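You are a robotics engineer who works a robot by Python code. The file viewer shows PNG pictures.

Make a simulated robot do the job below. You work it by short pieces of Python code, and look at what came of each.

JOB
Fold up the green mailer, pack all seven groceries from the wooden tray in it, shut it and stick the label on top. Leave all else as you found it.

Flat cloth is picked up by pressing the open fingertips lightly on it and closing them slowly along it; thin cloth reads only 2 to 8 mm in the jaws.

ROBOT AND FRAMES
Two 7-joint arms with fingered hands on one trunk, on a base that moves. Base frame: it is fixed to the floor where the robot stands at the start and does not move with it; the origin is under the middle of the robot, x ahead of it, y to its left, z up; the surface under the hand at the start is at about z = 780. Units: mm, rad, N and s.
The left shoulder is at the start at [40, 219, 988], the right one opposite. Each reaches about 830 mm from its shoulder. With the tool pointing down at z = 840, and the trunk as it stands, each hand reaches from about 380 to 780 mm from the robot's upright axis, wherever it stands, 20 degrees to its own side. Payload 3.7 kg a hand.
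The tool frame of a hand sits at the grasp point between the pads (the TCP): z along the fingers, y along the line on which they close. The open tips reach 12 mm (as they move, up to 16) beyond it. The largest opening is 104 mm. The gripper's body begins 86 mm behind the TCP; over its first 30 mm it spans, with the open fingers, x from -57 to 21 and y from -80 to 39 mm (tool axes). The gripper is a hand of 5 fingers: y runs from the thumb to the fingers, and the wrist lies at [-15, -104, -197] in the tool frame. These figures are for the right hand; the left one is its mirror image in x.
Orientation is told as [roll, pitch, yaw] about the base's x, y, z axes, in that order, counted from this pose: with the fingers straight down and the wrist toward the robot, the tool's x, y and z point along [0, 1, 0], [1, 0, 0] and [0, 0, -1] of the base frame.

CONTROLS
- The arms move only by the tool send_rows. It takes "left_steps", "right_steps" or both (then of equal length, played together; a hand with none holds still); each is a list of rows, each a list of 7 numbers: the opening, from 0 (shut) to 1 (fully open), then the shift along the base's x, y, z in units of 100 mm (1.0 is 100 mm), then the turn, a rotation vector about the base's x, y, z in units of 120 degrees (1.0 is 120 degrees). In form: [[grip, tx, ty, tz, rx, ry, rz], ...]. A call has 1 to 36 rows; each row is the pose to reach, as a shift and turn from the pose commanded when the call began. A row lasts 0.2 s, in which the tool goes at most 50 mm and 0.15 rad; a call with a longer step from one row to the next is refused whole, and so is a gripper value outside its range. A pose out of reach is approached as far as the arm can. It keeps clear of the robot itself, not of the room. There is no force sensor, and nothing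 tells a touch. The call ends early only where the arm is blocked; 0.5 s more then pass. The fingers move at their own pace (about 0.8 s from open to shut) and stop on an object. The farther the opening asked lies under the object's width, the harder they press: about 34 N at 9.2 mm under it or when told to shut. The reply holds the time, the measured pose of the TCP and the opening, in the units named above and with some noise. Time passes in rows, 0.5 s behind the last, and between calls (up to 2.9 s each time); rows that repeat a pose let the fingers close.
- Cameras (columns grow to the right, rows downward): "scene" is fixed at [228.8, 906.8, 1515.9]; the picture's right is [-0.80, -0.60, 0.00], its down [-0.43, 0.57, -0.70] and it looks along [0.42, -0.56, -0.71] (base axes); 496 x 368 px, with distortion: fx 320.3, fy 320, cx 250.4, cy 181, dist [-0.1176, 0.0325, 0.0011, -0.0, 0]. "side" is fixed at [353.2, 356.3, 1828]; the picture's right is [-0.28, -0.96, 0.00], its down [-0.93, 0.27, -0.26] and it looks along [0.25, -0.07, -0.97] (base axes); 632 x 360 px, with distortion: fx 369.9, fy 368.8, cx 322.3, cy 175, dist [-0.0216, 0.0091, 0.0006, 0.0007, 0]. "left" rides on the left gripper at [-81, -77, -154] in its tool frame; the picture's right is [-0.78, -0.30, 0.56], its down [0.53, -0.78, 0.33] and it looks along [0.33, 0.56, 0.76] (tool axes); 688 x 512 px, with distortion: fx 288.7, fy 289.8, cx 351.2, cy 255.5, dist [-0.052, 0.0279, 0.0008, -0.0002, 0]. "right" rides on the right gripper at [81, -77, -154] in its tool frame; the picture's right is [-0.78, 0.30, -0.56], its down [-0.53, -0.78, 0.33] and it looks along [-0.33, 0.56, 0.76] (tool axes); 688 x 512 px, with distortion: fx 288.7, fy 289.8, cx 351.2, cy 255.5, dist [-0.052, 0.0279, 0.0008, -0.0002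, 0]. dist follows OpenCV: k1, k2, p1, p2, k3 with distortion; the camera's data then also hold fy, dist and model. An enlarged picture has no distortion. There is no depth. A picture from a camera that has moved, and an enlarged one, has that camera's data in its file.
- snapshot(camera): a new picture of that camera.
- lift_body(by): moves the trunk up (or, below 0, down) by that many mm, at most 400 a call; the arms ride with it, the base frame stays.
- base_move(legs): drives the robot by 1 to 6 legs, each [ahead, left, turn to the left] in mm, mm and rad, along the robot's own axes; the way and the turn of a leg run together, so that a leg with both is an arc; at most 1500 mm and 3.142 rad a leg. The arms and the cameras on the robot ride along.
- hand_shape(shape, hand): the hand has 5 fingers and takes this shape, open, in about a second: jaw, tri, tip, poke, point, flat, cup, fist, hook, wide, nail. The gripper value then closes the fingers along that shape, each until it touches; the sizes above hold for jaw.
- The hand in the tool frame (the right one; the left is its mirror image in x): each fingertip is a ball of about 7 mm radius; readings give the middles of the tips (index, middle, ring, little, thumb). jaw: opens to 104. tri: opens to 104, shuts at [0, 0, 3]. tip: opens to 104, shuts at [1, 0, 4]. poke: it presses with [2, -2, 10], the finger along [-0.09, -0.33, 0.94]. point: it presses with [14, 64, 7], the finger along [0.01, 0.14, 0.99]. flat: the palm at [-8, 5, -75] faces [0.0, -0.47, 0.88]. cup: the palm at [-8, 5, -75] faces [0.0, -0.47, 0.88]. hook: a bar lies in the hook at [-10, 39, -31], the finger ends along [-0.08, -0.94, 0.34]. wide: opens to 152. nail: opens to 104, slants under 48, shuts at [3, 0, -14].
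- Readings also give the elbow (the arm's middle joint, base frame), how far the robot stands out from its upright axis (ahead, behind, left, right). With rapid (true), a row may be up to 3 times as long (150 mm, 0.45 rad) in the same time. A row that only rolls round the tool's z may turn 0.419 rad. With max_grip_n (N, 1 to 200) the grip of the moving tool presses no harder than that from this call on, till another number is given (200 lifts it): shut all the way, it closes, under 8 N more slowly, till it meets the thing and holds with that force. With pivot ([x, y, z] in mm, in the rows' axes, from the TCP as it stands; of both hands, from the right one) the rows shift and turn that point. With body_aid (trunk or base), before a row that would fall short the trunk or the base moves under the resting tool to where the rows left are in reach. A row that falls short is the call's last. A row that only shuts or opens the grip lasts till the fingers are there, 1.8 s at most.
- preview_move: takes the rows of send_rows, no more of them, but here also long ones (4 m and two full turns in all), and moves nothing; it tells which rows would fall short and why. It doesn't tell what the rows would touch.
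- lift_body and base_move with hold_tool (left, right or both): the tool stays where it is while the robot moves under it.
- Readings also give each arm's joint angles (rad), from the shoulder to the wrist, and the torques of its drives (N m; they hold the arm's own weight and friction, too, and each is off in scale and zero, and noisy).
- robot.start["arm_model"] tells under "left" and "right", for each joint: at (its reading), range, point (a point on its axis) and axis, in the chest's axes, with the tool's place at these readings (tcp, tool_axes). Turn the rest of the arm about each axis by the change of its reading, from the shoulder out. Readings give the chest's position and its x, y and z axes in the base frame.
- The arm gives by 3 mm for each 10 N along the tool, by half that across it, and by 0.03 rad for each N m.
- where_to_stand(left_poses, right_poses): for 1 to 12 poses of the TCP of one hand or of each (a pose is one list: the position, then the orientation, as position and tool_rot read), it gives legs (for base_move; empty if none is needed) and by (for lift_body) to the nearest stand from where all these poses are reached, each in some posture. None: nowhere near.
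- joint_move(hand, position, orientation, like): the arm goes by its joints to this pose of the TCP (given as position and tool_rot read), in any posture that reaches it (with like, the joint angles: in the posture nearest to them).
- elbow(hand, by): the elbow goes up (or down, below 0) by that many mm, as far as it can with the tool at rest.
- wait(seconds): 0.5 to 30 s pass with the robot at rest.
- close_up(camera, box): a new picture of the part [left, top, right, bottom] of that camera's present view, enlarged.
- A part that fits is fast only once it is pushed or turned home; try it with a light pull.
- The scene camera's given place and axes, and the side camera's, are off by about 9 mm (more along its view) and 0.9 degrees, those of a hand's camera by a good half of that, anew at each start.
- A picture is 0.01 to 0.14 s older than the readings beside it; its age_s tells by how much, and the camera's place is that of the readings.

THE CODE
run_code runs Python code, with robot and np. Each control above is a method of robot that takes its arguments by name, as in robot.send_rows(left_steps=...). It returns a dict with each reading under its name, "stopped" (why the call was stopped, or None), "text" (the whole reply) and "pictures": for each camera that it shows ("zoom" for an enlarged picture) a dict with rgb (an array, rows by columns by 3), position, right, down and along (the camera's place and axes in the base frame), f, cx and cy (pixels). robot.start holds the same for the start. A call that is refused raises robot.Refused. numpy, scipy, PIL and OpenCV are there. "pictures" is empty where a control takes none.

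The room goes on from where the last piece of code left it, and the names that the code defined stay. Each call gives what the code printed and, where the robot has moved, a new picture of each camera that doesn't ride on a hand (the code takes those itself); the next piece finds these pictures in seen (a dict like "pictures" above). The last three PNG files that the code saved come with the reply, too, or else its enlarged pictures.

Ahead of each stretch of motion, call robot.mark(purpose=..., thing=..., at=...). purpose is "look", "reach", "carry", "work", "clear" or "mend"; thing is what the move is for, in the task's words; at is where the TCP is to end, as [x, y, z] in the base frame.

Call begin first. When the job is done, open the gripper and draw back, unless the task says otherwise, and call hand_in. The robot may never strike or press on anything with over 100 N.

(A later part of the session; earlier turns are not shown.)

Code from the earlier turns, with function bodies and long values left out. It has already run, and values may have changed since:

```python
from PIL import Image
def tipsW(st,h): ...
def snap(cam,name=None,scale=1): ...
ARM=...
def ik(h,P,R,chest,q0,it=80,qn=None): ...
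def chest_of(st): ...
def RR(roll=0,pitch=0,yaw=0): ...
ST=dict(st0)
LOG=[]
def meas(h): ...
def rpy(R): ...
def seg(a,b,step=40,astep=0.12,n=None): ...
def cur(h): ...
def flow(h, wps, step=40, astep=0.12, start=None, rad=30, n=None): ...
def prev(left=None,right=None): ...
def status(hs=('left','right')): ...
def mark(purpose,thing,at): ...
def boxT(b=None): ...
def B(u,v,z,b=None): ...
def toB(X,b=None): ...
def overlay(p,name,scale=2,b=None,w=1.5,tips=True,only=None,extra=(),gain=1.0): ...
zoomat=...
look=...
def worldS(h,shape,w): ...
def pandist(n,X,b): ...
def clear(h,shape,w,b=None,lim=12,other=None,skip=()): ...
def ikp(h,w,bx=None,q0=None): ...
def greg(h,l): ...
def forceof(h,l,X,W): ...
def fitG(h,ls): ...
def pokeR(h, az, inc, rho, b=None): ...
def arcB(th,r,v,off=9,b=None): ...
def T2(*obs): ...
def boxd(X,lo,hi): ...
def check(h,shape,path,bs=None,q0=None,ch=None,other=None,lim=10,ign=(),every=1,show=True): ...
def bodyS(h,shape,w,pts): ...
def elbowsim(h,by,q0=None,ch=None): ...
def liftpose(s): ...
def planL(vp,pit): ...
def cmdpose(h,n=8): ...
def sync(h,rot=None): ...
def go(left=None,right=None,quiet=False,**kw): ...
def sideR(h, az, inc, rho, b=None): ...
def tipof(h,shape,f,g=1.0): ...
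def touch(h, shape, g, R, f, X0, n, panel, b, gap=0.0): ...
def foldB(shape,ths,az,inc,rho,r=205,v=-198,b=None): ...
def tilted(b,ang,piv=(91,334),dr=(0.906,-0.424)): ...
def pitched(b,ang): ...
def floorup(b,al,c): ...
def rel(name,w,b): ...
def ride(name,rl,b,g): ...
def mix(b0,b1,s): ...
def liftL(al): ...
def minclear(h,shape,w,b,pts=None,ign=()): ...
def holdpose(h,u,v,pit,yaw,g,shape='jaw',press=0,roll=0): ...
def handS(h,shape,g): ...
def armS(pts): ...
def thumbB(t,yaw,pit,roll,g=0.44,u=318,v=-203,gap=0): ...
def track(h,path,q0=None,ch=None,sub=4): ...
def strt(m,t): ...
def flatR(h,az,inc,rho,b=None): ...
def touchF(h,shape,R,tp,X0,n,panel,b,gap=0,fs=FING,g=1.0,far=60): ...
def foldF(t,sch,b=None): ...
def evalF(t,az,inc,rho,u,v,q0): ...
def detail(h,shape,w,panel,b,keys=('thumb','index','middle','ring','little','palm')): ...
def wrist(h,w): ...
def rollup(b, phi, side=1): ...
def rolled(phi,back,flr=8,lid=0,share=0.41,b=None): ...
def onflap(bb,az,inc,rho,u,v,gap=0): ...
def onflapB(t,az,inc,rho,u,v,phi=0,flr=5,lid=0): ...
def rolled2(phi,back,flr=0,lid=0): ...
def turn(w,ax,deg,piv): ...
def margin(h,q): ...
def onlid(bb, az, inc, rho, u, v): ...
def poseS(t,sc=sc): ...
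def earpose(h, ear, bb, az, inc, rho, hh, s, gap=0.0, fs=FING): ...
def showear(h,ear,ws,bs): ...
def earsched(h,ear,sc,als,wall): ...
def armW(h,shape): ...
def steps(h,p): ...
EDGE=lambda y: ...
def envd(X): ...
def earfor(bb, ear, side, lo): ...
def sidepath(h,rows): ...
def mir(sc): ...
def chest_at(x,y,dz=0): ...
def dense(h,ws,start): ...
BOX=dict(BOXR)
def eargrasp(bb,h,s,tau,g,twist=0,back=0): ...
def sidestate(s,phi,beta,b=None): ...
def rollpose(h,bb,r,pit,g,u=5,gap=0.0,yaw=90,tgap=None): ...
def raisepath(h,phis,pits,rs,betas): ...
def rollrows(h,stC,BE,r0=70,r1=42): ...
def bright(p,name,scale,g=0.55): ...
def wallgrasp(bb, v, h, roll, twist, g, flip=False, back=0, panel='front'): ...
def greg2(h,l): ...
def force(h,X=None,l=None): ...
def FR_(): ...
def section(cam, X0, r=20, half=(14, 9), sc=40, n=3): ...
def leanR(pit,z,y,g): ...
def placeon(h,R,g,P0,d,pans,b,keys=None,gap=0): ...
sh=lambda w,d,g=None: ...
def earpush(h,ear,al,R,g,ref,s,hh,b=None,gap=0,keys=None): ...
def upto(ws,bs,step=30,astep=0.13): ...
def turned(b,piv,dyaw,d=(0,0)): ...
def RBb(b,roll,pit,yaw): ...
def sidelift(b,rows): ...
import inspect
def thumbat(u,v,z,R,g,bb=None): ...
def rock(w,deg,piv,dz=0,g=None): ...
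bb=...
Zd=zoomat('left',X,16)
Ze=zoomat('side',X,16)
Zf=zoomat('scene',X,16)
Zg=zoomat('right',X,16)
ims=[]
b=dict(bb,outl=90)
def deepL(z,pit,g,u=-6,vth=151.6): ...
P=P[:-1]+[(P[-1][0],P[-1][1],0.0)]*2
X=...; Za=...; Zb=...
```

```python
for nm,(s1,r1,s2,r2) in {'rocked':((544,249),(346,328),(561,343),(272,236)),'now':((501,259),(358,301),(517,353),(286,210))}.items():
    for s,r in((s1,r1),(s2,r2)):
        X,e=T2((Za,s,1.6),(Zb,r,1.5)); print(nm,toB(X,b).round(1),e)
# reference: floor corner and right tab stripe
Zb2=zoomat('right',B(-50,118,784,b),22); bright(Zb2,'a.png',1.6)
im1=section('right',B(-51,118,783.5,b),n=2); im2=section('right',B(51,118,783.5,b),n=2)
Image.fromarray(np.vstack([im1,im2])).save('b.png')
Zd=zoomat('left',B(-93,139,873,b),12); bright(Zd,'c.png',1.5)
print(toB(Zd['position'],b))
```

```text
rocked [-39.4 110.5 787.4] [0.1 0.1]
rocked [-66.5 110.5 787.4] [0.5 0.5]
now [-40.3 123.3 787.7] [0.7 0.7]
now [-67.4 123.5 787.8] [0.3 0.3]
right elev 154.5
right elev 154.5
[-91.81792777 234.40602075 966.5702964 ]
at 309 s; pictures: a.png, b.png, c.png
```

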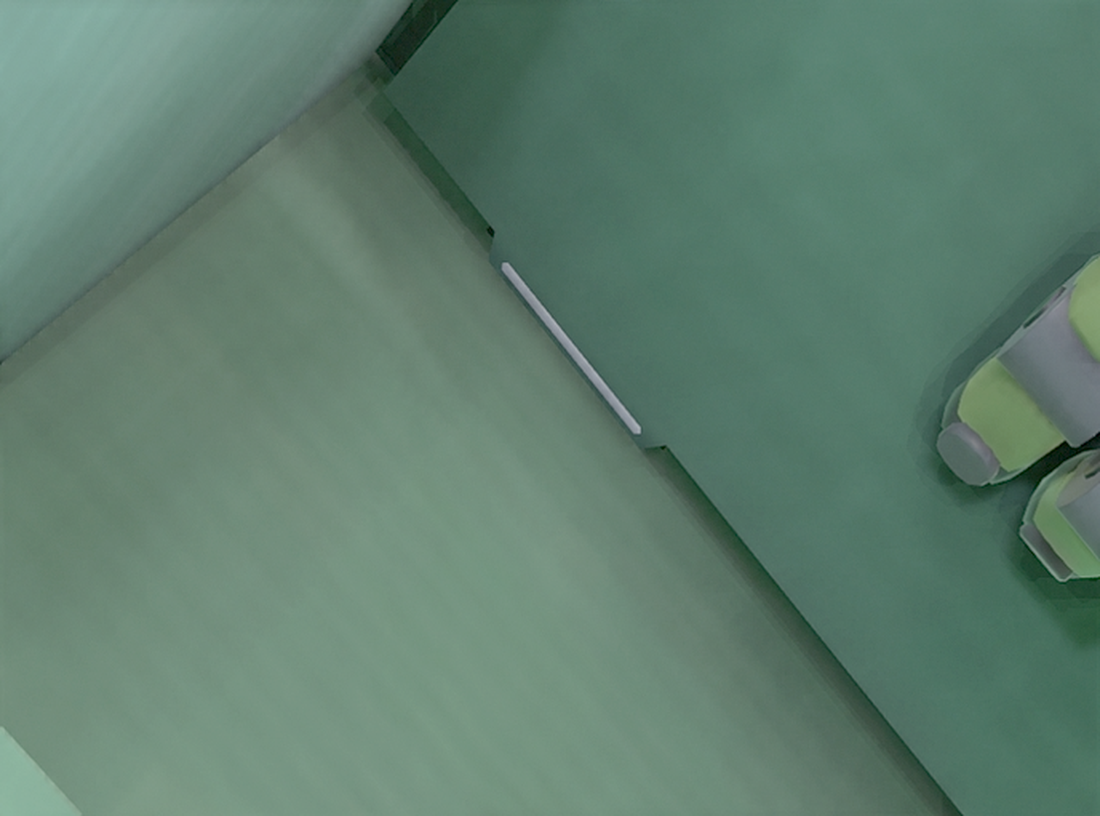

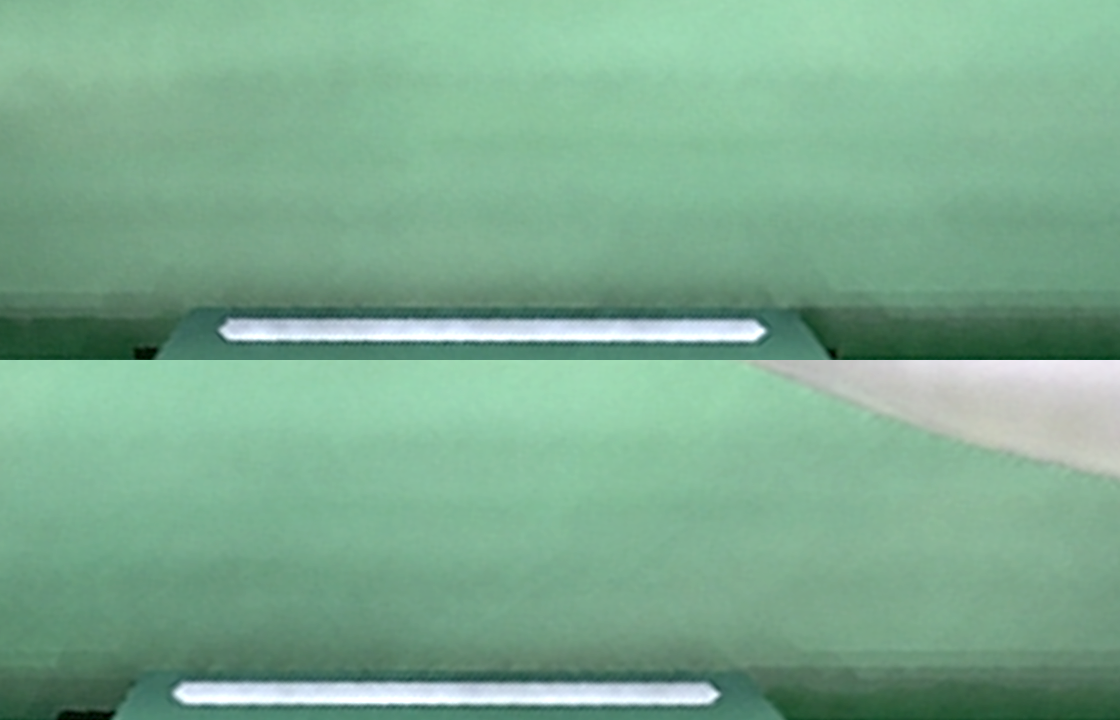

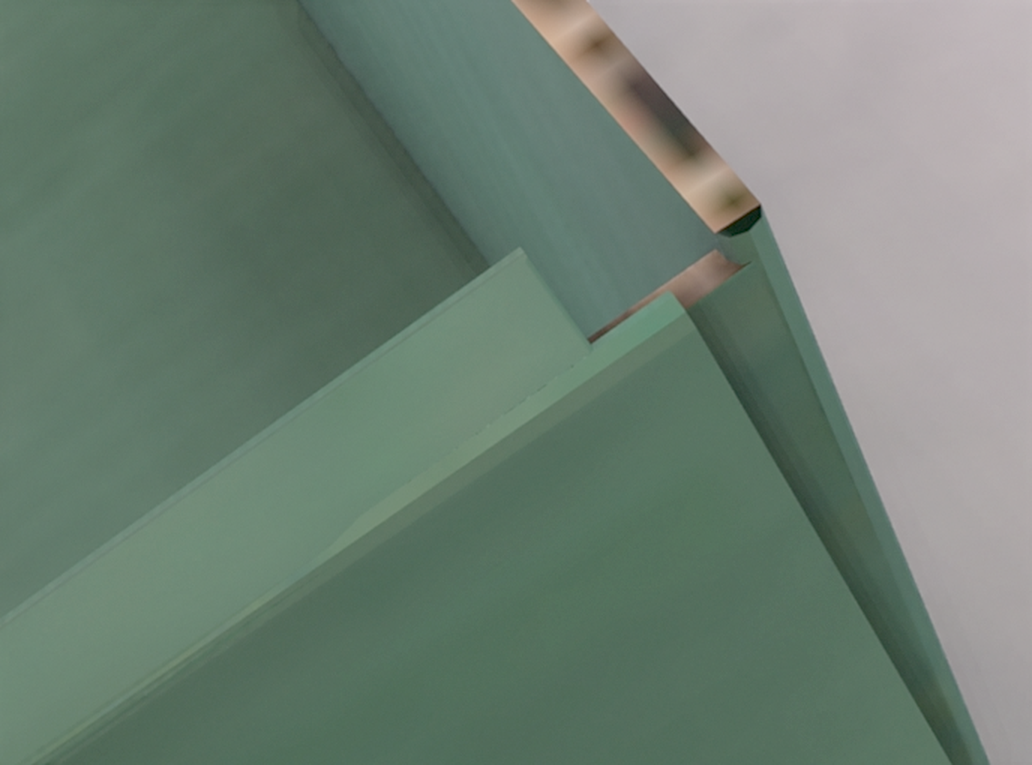

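```python
P=[deepL(816,-8,0.22),deepL(809,-6,0.225),deepL(802,-4,0.23),deepL(801,-4,0.22),deepL(801,-5,0.16),deepL(801,-6,0.11),deepL(801,-7,0.10)]
P=P[:-1]+[(P[-1][0],P[-1][1],0.0)]*2
if prev(left=P):
    mark('work','left inner wall of the green mailer',P[-1][0])
    go(left=P); print(force('left'),force('right'))
    for nm,X in zip(['index','middle','ring','little','thumb'],tipsW(ST,'left')): print(nm,toB(X,b).round(1))
    Za=zoomat('side',B(-50,120,800,b),60); Zb=zoomat('right',B(0,130,800,b),90)
    bright(Za,'a.png',1.6); bright(Zb,'b.png',1.5)
    im1=section('right',B(-51,135,785,b),n=1); im2=section('right',B(51,135,785,b),n=1)
    Image.fromarray(np.vstack([im1[::-1],im2[::-1]])).save('c.png')
```

```text
every row is in reach
left meas [494.1 499.6 805.6] meas-cmd [0.3 2.1 0.1] rot err [ 0.008 -0.007  0.004] w 12.6 q [ 1.25  0.75 -1.41  1.25  2.11 -1.17 -1.34] elbow [250.3, 743.5, 1032.6]
[ -7.  -14.6  -0.5] [  2.1   6.9 -11.7]
index [-18.2 131.1 805.1]
middle [  4.6 130.2 805.5]
ring [ 20.1 128.3 807.5]
little [ 37.  129.5 821.1]
thumb [ -8.9 148.7 803.9]
right elev 155.8
right elev 155.8
at 312 s; pictures: scene, side, a.png, b.png, c.png
```

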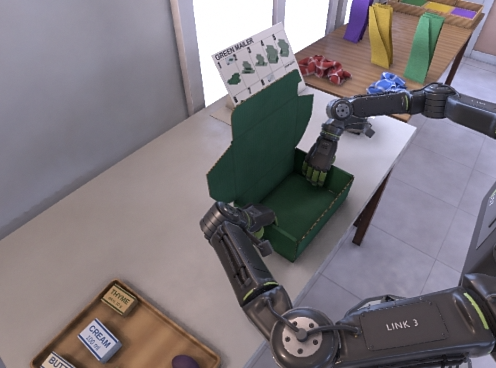

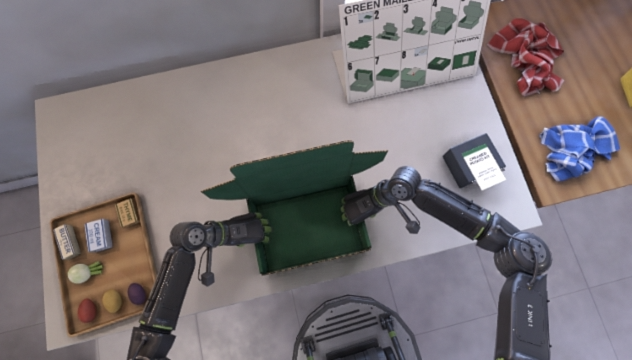

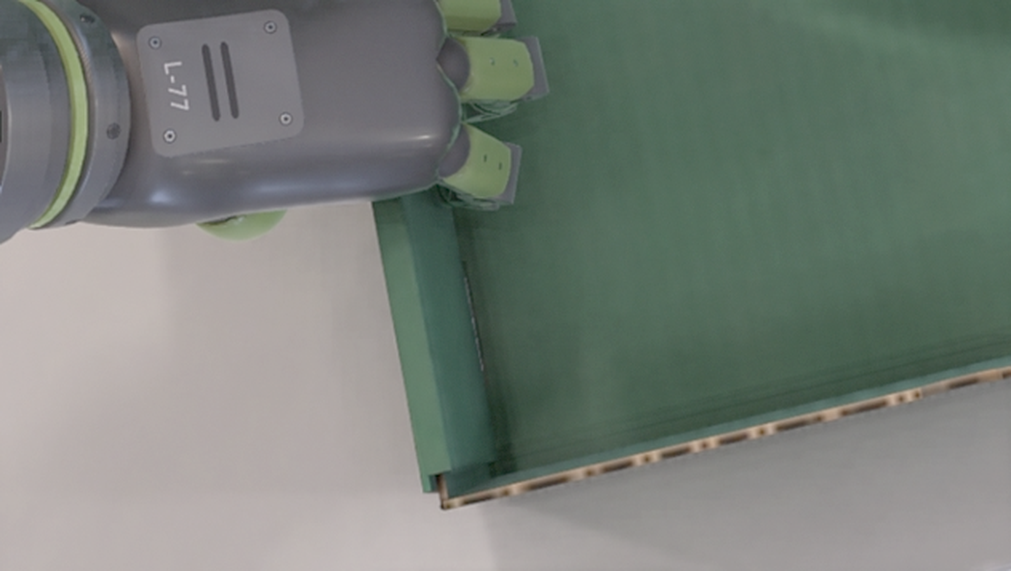

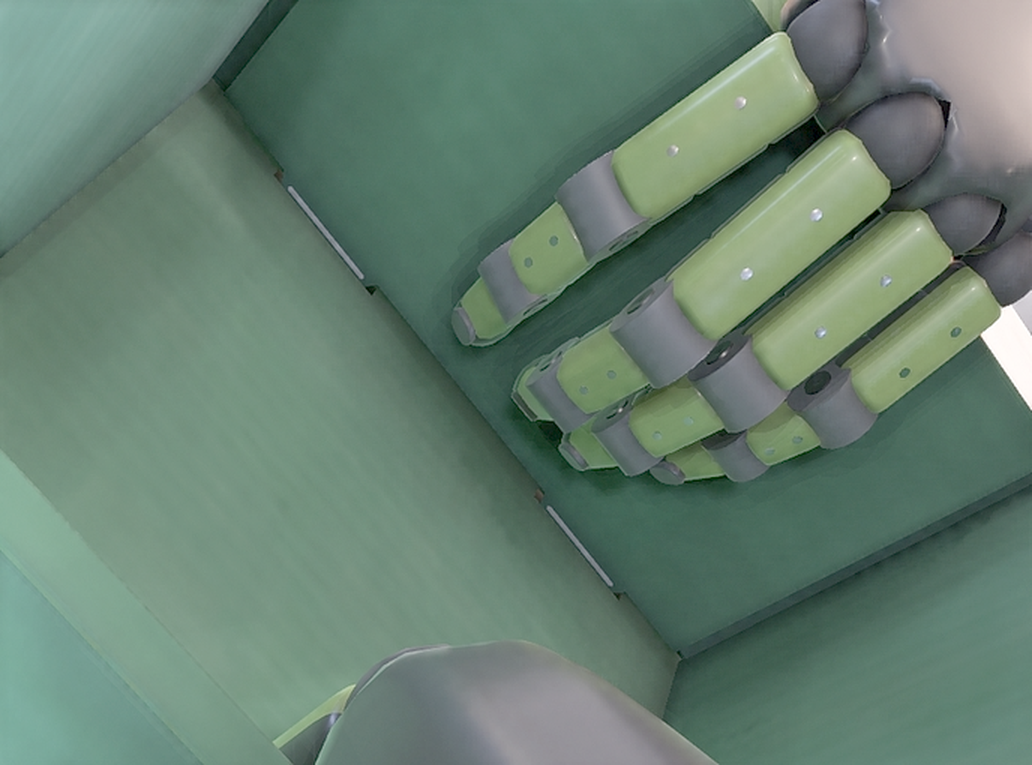

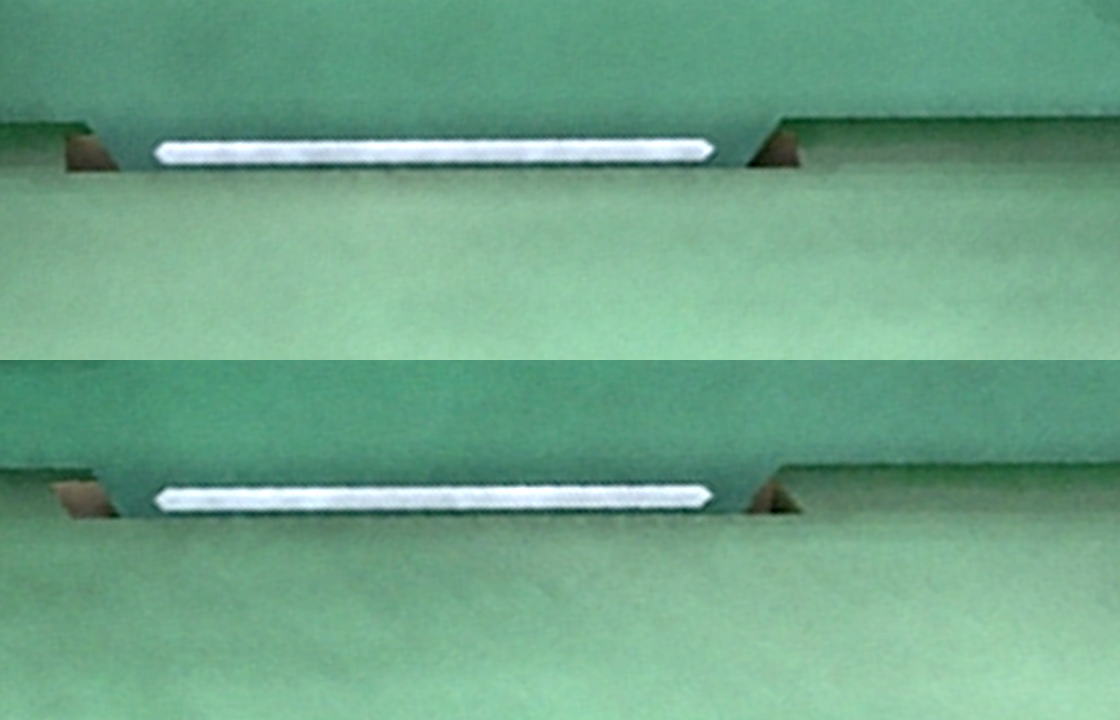

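```python
for i in (90,91,92,93,94):
    l=LOG[i]; print(i,np.round(l['left_position'],1),np.degrees(l['left_tool_rot']).round(0),l['left_grip_width'],np.round(l['left_joint angles'],2),l['left_elbow'],force('left',l=l),l['robot x, y, heading'])
    print('   tips',np.round(tipsW(l,'left'),0).tolist())
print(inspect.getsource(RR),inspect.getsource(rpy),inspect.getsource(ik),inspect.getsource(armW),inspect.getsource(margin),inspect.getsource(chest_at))
print(ARM['right']['rg'].T)
```

```text
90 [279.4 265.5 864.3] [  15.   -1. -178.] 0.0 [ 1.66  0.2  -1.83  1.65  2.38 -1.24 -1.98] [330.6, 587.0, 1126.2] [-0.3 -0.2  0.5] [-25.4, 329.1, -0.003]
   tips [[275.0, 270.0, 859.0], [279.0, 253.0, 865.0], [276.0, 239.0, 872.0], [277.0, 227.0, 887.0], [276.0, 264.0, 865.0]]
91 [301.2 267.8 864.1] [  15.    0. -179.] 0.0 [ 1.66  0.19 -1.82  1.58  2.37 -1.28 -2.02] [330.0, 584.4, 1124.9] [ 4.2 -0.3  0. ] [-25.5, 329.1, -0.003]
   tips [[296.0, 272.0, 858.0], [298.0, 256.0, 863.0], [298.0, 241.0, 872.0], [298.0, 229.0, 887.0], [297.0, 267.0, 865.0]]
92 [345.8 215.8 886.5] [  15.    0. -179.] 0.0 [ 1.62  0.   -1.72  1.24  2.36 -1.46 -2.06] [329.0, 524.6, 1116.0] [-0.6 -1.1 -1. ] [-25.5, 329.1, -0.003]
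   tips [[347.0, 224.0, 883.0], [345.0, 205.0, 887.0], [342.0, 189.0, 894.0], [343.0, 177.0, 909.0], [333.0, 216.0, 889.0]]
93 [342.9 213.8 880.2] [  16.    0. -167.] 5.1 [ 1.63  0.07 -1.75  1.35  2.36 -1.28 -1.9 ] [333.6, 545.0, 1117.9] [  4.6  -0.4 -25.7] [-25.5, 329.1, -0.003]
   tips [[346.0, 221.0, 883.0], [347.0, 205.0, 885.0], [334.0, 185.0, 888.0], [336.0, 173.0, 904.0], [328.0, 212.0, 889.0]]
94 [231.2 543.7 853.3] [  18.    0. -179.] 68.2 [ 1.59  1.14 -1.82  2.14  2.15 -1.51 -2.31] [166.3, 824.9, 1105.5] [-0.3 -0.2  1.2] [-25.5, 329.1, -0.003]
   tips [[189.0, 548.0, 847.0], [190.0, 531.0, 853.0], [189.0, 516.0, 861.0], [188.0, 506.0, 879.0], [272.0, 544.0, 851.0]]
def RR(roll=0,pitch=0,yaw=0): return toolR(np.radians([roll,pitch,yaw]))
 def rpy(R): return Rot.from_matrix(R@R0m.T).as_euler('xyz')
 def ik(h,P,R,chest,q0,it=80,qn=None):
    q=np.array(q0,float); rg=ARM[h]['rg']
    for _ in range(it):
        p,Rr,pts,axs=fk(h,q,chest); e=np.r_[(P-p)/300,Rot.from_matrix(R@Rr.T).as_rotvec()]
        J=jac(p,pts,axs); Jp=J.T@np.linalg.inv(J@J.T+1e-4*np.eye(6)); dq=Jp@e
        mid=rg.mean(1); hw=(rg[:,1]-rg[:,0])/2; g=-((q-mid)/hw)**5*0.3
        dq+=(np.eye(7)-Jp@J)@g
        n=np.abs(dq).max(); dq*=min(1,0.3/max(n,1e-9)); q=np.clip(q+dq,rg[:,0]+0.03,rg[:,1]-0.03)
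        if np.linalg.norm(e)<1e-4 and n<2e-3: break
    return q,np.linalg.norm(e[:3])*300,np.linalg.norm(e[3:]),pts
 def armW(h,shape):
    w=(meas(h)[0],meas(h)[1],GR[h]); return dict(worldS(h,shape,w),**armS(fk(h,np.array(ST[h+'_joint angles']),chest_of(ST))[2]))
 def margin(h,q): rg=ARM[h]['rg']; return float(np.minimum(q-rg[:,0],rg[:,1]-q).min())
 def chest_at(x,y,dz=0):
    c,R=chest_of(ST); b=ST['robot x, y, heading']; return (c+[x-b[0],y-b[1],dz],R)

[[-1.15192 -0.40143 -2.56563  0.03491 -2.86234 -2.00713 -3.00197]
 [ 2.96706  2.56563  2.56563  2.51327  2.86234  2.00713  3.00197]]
at 312 s; pictures: none, as the robot has not moved
```

```python
Lw=cur('left'); Rw=cur('right'); Rm=meas('right')
pivL=B(0,143,804,b); ax=boxT(b)[1][:,0]
w0=(Lw[0]+np.array([0.3,1.0,0]),Lw[1],0.0)
PL=[w0,rock(w0,2,pivL,-3),rock(w0,5,pivL,-7),rock(w0,8,pivL,-11),rock(w0,9,pivL,-14),rock(w0,9,pivL,-15)]
print(np.degrees(rpy(PL[-1][1])).round(1),PL[-1][0])
Ro=RBb(b,0,0,90); c=B(-8,-139.5,795,b)
PR=[(Rm[0]+[0,0,-0.5],Rw[1],0.3),(c+[0,0,8],Ro,0.36),(c+[0,0,35],Ro,0.4),(c+[0,0,70],Ro,0.4),(c+[0,0,100],Ro,0.4),(c+[0,0,118],Ro,0.4)]
PR[1]=seg(PR[0],PR[1],n=1)[0]
steps('right',PR); steps('left',PL)
```

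```text
[  0.    2.  -93.7] [494.11364832 498.26823174 789.98244315]
steps [6, 10, 27, 35, 30, 18] [0.0, 0.17, 0.0, 0.0, 0.0, 0.0]
steps [1, 3, 4, 4, 3, 1] [0.0, 0.03, 0.05, 0.05, 0.02, 0.0]
at 312 s; pictures: none, as the robot has not moved
```

```python
c=Rm[0]+[0,-1.5,0]
PR=[(c+[0,0,-0.5],Rw[1],0.3),(c+[0,0,6],Rw[1],0.34),(c+[0,0,34],Rw[1],0.36),(c+[0,0,70],Rw[1],0.36),(c+[0,0,100],Rw[1],0.36),(c+[0,0,116],Rw[1],0.36)]
if prev(left=PL,right=PR):
    mark('work','left inner wall of the green mailer',PL[-1][0]+[0,0,12])
    go(left=PL,right=PR); print(force('left'),force('right'))
    bb=look(b,['x','y','yaw','roll','z','front','back'],rng=(6,3,1.5),panels=['floor','front','back','lid','tuck','fll','flr','outl','outr'])
    BOX.update({k:bb[k] for k in('x','y','yaw')})
    ims=[section('right',B(-51,135,785,bb),n=1)[::-1],section('right',B(51,135,785,bb),n=1)[::-1],section('left',B(-51,-134.5,783.5,bb),n=1),section('left',B(51,-134.5,783.5,bb),n=1)]
    Image.fromarray(np.vstack(ims)).resize((840,1080)).save('c.png')
```

```text
every row is in reach
left meas [493.4 498.7 801.4] meas-cmd [-0.7  0.4 11.4] rot err [-0.01  -0.012 -0.011] w 14.0 q [ 1.3   0.71 -1.48  1.28  1.98 -1.16 -1.24] elbow [262.9, 738.0, 1045.6]
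right meas [472.9 219.  911.9] meas-cmd [-3.1  0.4  1.7] rot err [-0.004 -0.004  0.019] w 36.4 q [ 1.41  0.66 -1.32  1.45  1.93 -1.3  -0.97] elbow [272.9, -75.6, 1070.6]
[  6.3  -4.4 -21.8] [0. 0. 0.]
430 pts, med res 0.55 {'x': 490.4, 'y': 353.4, 'yaw': -2.6, 'roll': 0.1, 'z': 781.2, 'front': 86.7, 'back': 87.8}
right elev 142.4
right elev 142.4
left elev 27.0
left elev 27.0
at 313 s; pictures: scene, side, a.png, b.png, c.png
```

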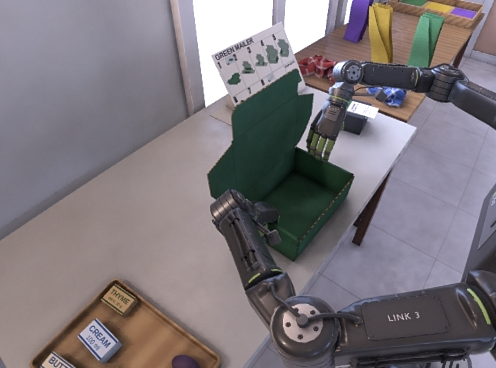

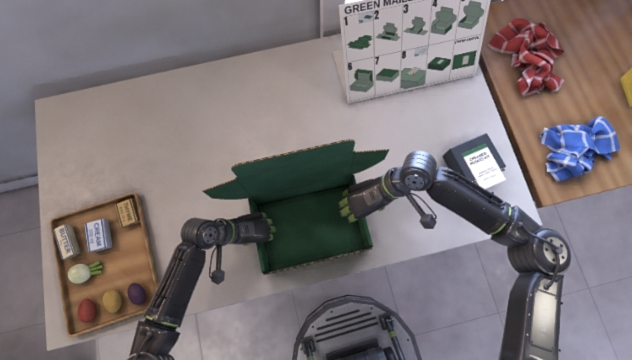

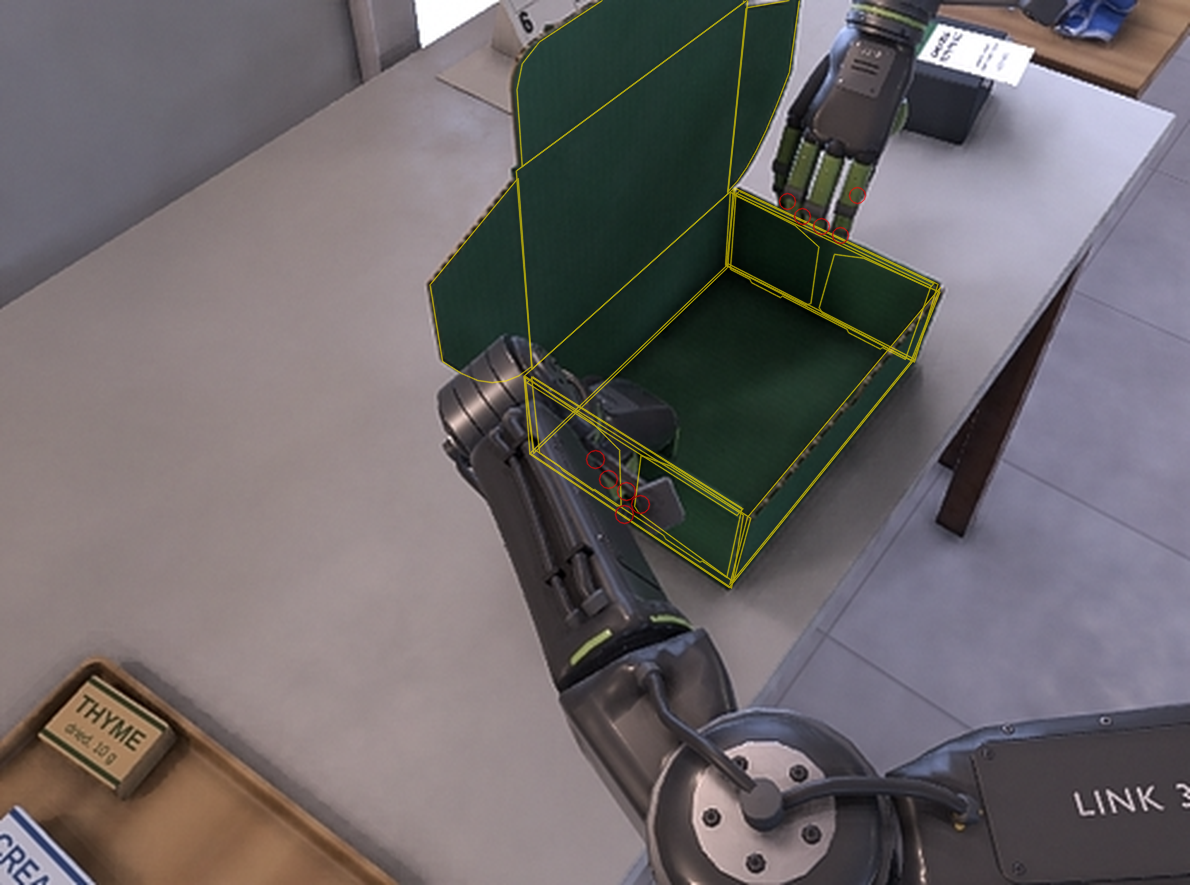

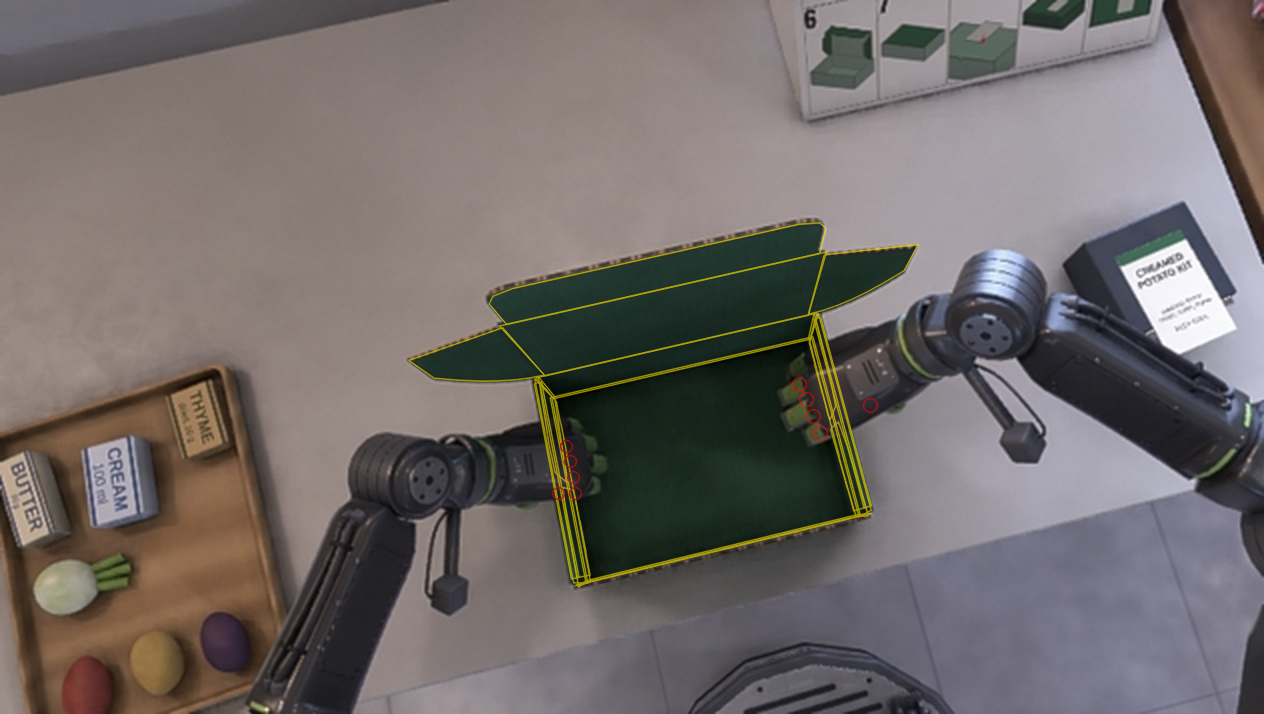

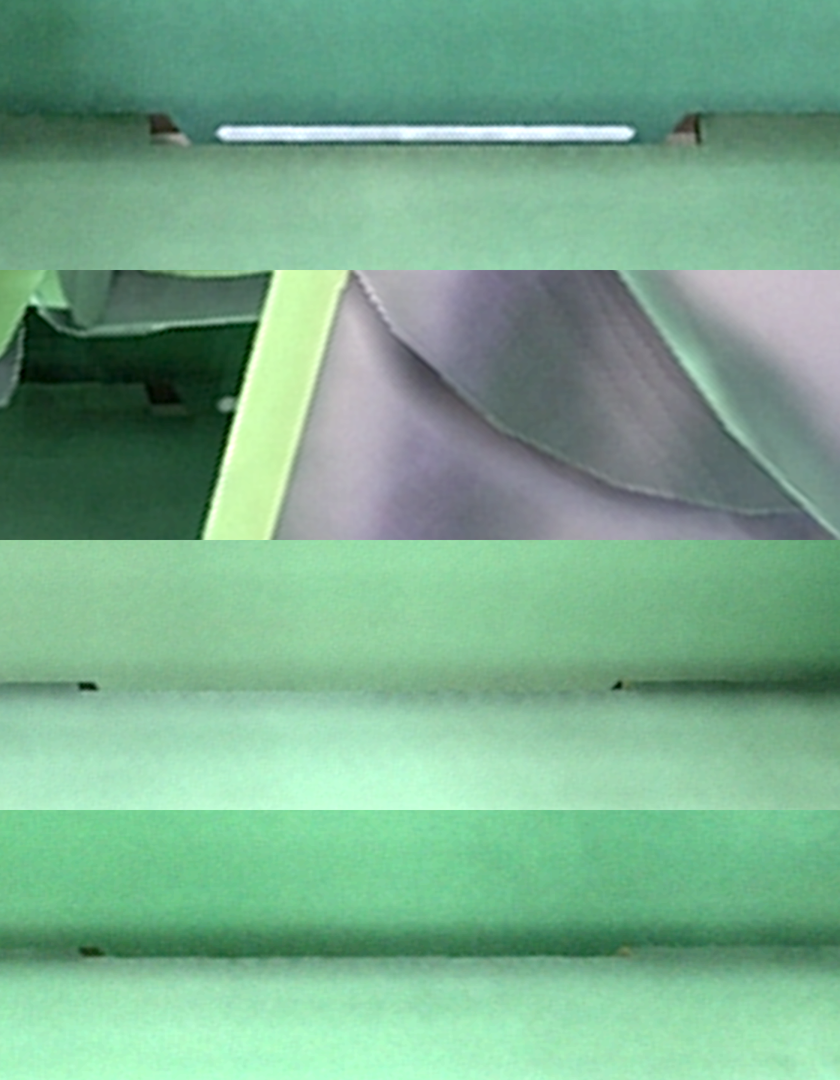

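```python
ims=[section('right',B(-51,135,784,bb),n=2)[::-1],section('side',B(-51,135,784,bb),n=4)[::-1],section('side',B(-51,-135,784,bb),n=4),section('scene',B(-51,-135,784,bb),n=4)]
Image.fromarray(np.vstack(ims)).resize((840,1080)).save('c.png')
b=dict(bb,roll=0,z=781.2)
OL=armW('left','jaw'); q0=np.array(ST['right_joint angles'])
def pressR(roll,pit,yaw,g=0.12,u=-70,v=137.5,dz=0,key='index'):
    R=RBb(b,roll,pit,yaw); return (B(u,v,875.5+7+dz,b)-R@tipof('right','jaw',key,g),R,g)
for roll,pit,yaw in[(-15,0,170),(-15,0,150),(0,0,0),(15,0,0),(15,-10,0),(15,-15,20),(15,0,45),(0,0,90),(20,0,90),(-20,0,90),(15,0,-10),(0,-20,0)]:
    w=pressR(roll,pit,yaw); S=worldS('right','jaw',w)
    q,e,er,pts=ik('right',w[0],w[1],chest_of(ST),q0); S.update(armS(pts))
    dm=min(((np.linalg.norm(v[:,None,:3]-o[None,:,:3],axis=2)-o[None,:,3]-v[:,None,3]).min(),k,kk) for k,v in S.items() for kk,o in OL.items())
    print((roll,pit,yaw),'err',round(e,1),'mg',round(margin('right',q),2),'other',round(dm[0]),dm[1:],'lid',round(min((pandist(p,v[:,:3],b)-v[:,3]).min() for v in S.values() for p in('lid','tuck'))),{k:toB(S[k][-1,:3],b).round(0).tolist() for k in('index','middle','thumb')})
```

```text
right elev 142.3
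side elev 97.5
side elev 82.8
scene elev 47.3
(-15, 0, 170) err 82.6 mg 0.05 other 4 ('thumb', 'palm') lid -16 {'index': [-70.0, 138.0, 882.0], 'middle': [-67.0, 154.0, 887.0], 'thumb': [-42.0, 138.0, 885.0]}
(-15, 0, 150) err 0.0 mg 0.21 other 7 ('thumb', 'palm') lid 35 {'index': [-70.0, 138.0, 882.0], 'middle': [-62.0, 152.0, 887.0], 'thumb': [-44.0, 129.0, 885.0]}
(0, 0, 0) err 0.0 mg 0.2 other 18 ('middle', 'palm') lid 134 {'index': [-70.0, 138.0, 882.0], 'middle': [-70.0, 121.0, 882.0], 'thumb': [-97.0, 132.0, 884.0]}
(15, 0, 0) err 0.0 mg 0.37 other 17 ('middle', 'palm') lid 134 {'index': [-70.0, 138.0, 882.0], 'middle': [-70.0, 121.0, 878.0], 'thumb': [-97.0, 131.0, 882.0]}
(15, -10, 0) err 0.0 mg 0.35 other 22 ('middle', 'palm') lid 140 {'index': [-70.0, 138.0, 882.0], 'middle': [-69.0, 121.0, 878.0], 'thumb': [-97.0, 131.0, 877.0]}
(15, -15, 20) err 0.0 mg 0.51 other 18 ('middle', 'palm') lid 135 {'index': [-70.0, 138.0, 882.0], 'middle': [-63.0, 123.0, 878.0], 'thumb': [-93.0, 123.0, 875.0]}
(15, 0, 45) err 0.0 mg 0.55 other 0 ('ring', 'palm') lid 98 {'index': [-70.0, 138.0, 882.0], 'middle': [-58.0, 126.0, 878.0], 'thumb': [-85.0, 114.0, 882.0]}
(0, 0, 90) err 0.0 mg 0.45 other -12 ('little', 'palm') lid 99 {'index': [-70.0, 138.0, 882.0], 'middle': [-53.0, 138.0, 882.0], 'thumb': [-64.0, 110.0, 884.0]}
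(20, 0, 90) err 0.0 mg 0.31 other -25 ('little', 'palm') lid 32 {'index': [-70.0, 138.0, 882.0], 'middle': [-54.0, 138.0, 877.0], 'thumb': [-64.0, 110.0, 881.0]}
(-20, 0, 90) err 0.0 mg 0.51 other 2 ('little', 'palm') lid 123 {'index': [-70.0, 138.0, 882.0], 'middle': [-54.0, 138.0, 888.0], 'thumb': [-65.0, 110.0, 885.0]}
(15, 0, -10) err 0.0 mg 0.3 other 22 ('middle', 'palm') lid 138 {'index': [-70.0, 138.0, 882.0], 'middle': [-73.0, 121.0, 878.0], 'thumb': [-98.0, 136.0, 882.0]}
(0, -20, 0) err 0.0 mg 0.17 other 28 ('middle', 'palm') lid 148 {'index': [-70.0, 138.0, 882.0], 'middle': [-70.0, 121.0, 882.0], 'thumb': [-96.0, 131.0, 874.0]}
at 313 s; pictures: c.png
```

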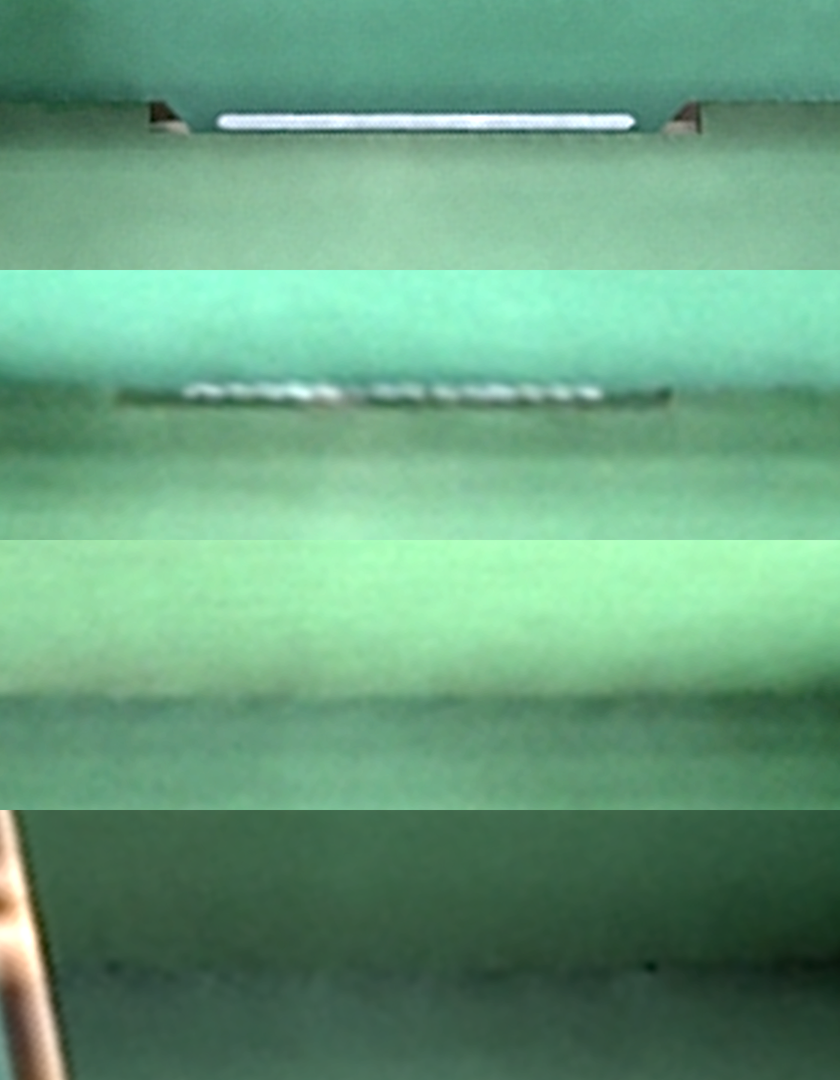

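```python
wP=pressR(-10,-2,0,g=0.12,u=-66,v=137.5); S=worldS('right','jaw',wP); print({k:toB(S[k][-1,:3],b).round(0).tolist() for k in('index','middle','ring','thumb')})
wO=sh(wP,(0,0,12))
mid=(B(-62,20,925,b),RBb(b,-5,-2,32),0.2); pre=(wP[0]+[-4,-25,30],RBb(b,-10,-2,3),0.12)
PR=flow('right',[mid,pre,wO],step=40,astep=0.14)
tr=check('right','jaw',PR+[wP],bs=b,other=OL,lim=10)
prev(right=PR+[sh(wP,(0,0,-20))])
```

```text
{'index': [-66.0, 137.0, 882.0], 'middle': [-66.0, 121.0, 885.0], 'ring': [-65.0, 106.0, 892.0], 'thumb': [-93.0, 132.0, 884.0]}
right 15 rows; maxerr 0.0 margin [1.39 0.09 0.94 0.59 0.98 0.24 1.42] elbow z min 1072 end q [ 1.52 -0.31 -1.62  1.33  0.87 -1.75  1.58] 
    [((-0.2, 14), ('index', 'spl')), ((1.3, 14), ('index', 'inl')), ((1.3, 14), ('index', 'outl')), ((1.3, 14), ('thumb', 'spl')), ((2.2, 14), ('thumb', 'inl')), ((4.2, 14), ('index', 'efl')), ((4.5, 14), ('thumb', 'front')), ((5.2, 14), ('thumb', 'outl')), ((6.2, 14), ('thumb', 'efl')), ((15.8, 14), ('cam', 'o_fore')), ((16.0, 14), ('middle', 'o_palm')), ((23.4, 14), ('index', 'o_palm'))]
every row is in reach
at 313 s; pictures: scene, side
```

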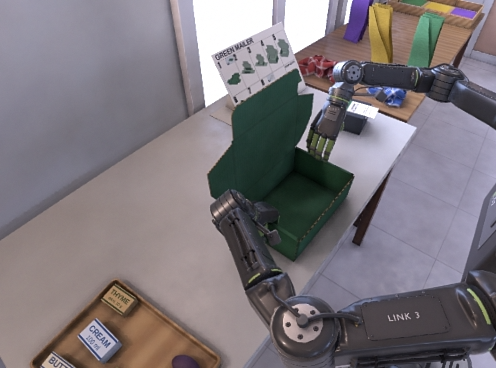

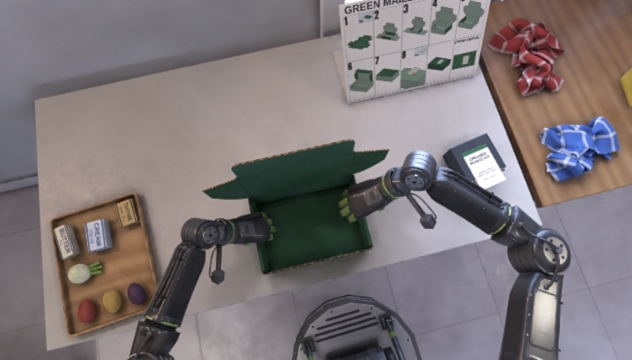

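```python
wP=pressR(3,-2,12,g=0.12,u=-70,v=138); S=worldS('right','jaw',wP); print({k:toB(S[k][-1,:3],b).round(0).tolist() for k in('index','middle','ring','thumb')})
wO=sh(wP,(0,0,11))
mid=(B(-62,15,925,b),RBb(b,0,-2,42),0.2); pre=(wP[0]+[-4,-22,30],RBb(b,3,-2,15),0.12)
PR=flow('right',[mid,pre,wO],step=40,astep=0.14)
tr=check('right','jaw',PR+[wP],bs=b,other=OL,lim=10)
if prev(right=PR+[sh(wP,(0,0,-20))]):
    mark('reach','top of the left wall of the green mailer',wO[0])
    go(right=PR)
    print([toB(X,b).round(1).tolist() for X in tipsW(ST,'right')])
    Zr=snap('right'); overlay(Zr,'r.png',1.5,b=b,only=['spl','inl','outl','front'])
    Zl=zoomat('left',B(-70,138,878,b),30); overlay(Zl,'l.png',1.5,b=b,only=['spl','inl','outl','front'])
    Za=zoomat('side',B(-70,138,878,b),60); overlay(Za,'a.png',1.6,b=b,only=['spl','inl','outl','front'])
```

```text
{'index': [-70.0, 138.0, 882.0], 'middle': [-66.0, 121.0, 881.0], 'ring': [-62.0, 106.0, 885.0], 'thumb': [-95.0, 126.0, 882.0]}
right 14 rows; maxerr 0.0 margin [1.43 0.32 0.98 0.61 0.97 0.49 1.43] elbow z min 1072 end q [ 1.48 -0.08 -1.58  1.61  0.8  -1.5   1.57] 
    [((-0.2, 13), ('index', 'spl')), ((1.1, 13), ('index', 'outl')), ((1.3, 13), ('index', 'inl')), ((2.2, 13), ('thumb', 'front')), ((3.9, 13), ('thumb', 'inl')), ((4.1, 13), ('thumb', 'spl')), ((4.2, 13), ('index', 'efl')), ((8.0, 13), ('middle', 'inl')), ((8.4, 13), ('thumb', 'efl')), ((8.7, 13), ('middle', 'spl')), ((9.0, 13), ('thumb', 'outl')), ((15.3, 13), ('middle', 'o_palm'))]
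every row is in reach
right meas [412.2 488.  896.6] meas-cmd [-2.6  1.8 -0. ] rot err [-0.003  0.     0.012] w 11.5 q [ 1.51 -0.08 -1.59  1.63  0.83 -1.5   1.57] elbow [327.0, 152.0, 1092.2]
[[-73.3, 139.6, 893.4], [-68.6, 123.5, 892.5], [-64.0, 107.0, 896.1], [-59.4, 91.5, 906.7], [-98.1, 128.0, 893.0]]
at 317 s; pictures: scene, side, r.png, l.png, a.png
```

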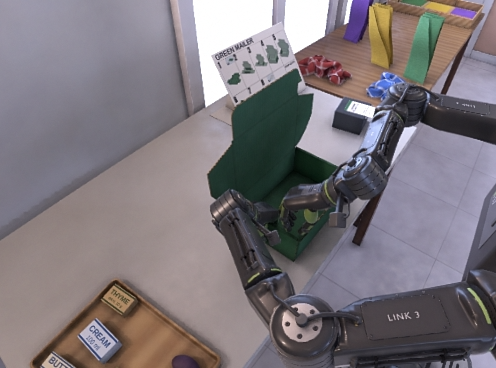

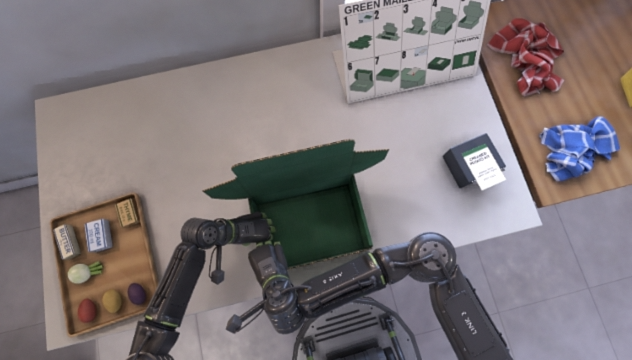

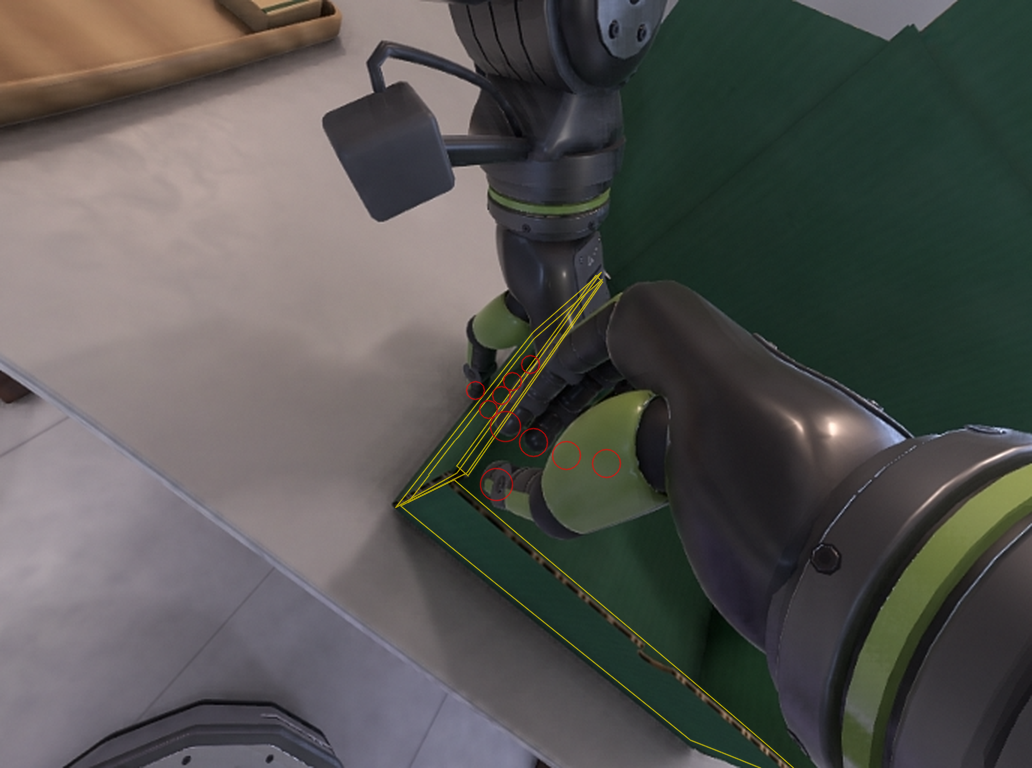

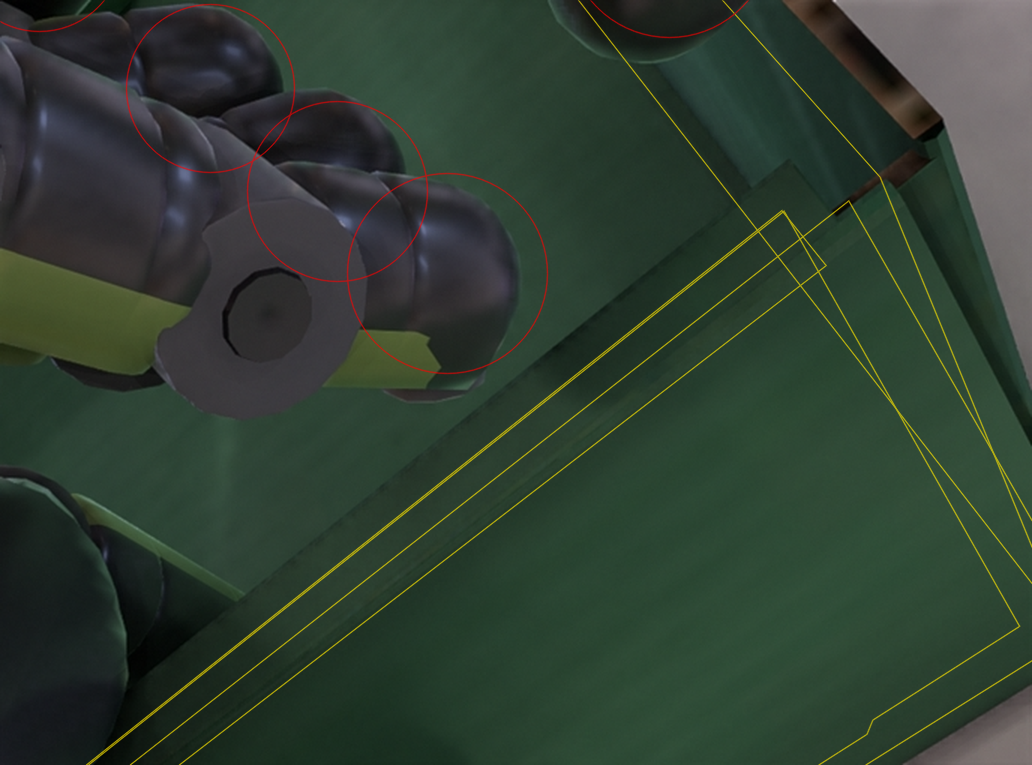

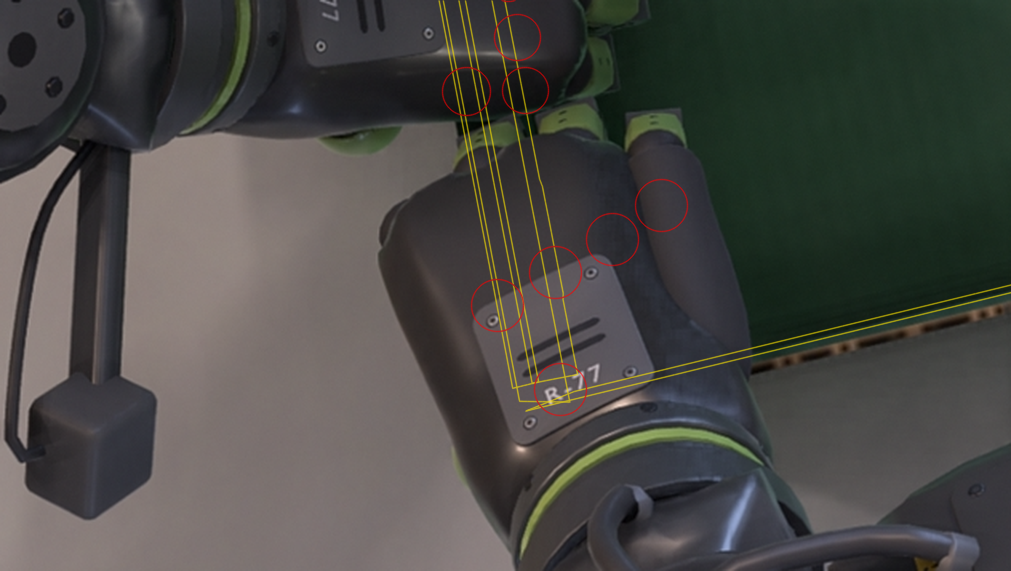

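```python
U_,V_=boxT(b)[1][:,0],boxT(b)[1][:,1]
Rw=cur('right'); d=V_*-1.5+U_*1.0
PR=[sh(Rw,d+[0,0,-9]),sh(Rw,d+[0,0,-18]),sh(Rw,d+[0,0,-26]),sh(Rw,d+[0,0,-31])]
mark('work','top of the left wall of the green mailer',wP[0])
go(right=PR); status(['left']); print(force('right'),force('left'))
print([toB(X,b).round(1).tolist() for X in tipsW(ST,'right')])
Zr=snap('right'); overlay(Zr,'r.png',1.5,b=b,only=['spl','inl','outl','front'])
Zl=zoomat('left',B(-70,138,878,b),30); overlay(Zl,'l.png',1.5,b=b,only=['spl','inl','outl','front'])
```

```text
right meas [419.2 485.2 883.5] meas-cmd [ 3.4  0.5 17.9] rot err [ 0.016 -0.029  0.008] w 13.9 q [ 1.47 -0.06 -1.61  1.63  0.76 -1.47  1.59] elbow [328.5, 145.0, 1079.4]
left meas [494.3 496.5 801.1] meas-cmd [ 0.2 -1.8 11.1] rot err [-0.01  -0.016 -0.011] w 13.9 q [ 1.3   0.71 -1.48  1.27  1.98 -1.16 -1.24] elbow [260.4, 733.2, 1046.3]
[ -5.8   0.4 -30.5] [  2.8  -5.5 -17.3]
[[-69.3, 136.1, 883.9], [-61.4, 121.1, 879.7], [-57.0, 104.4, 883.1], [-52.7, 88.7, 893.5], [-91.7, 125.3, 879.6]]
at 318 s; pictures: scene, side, r.png, l.png
```

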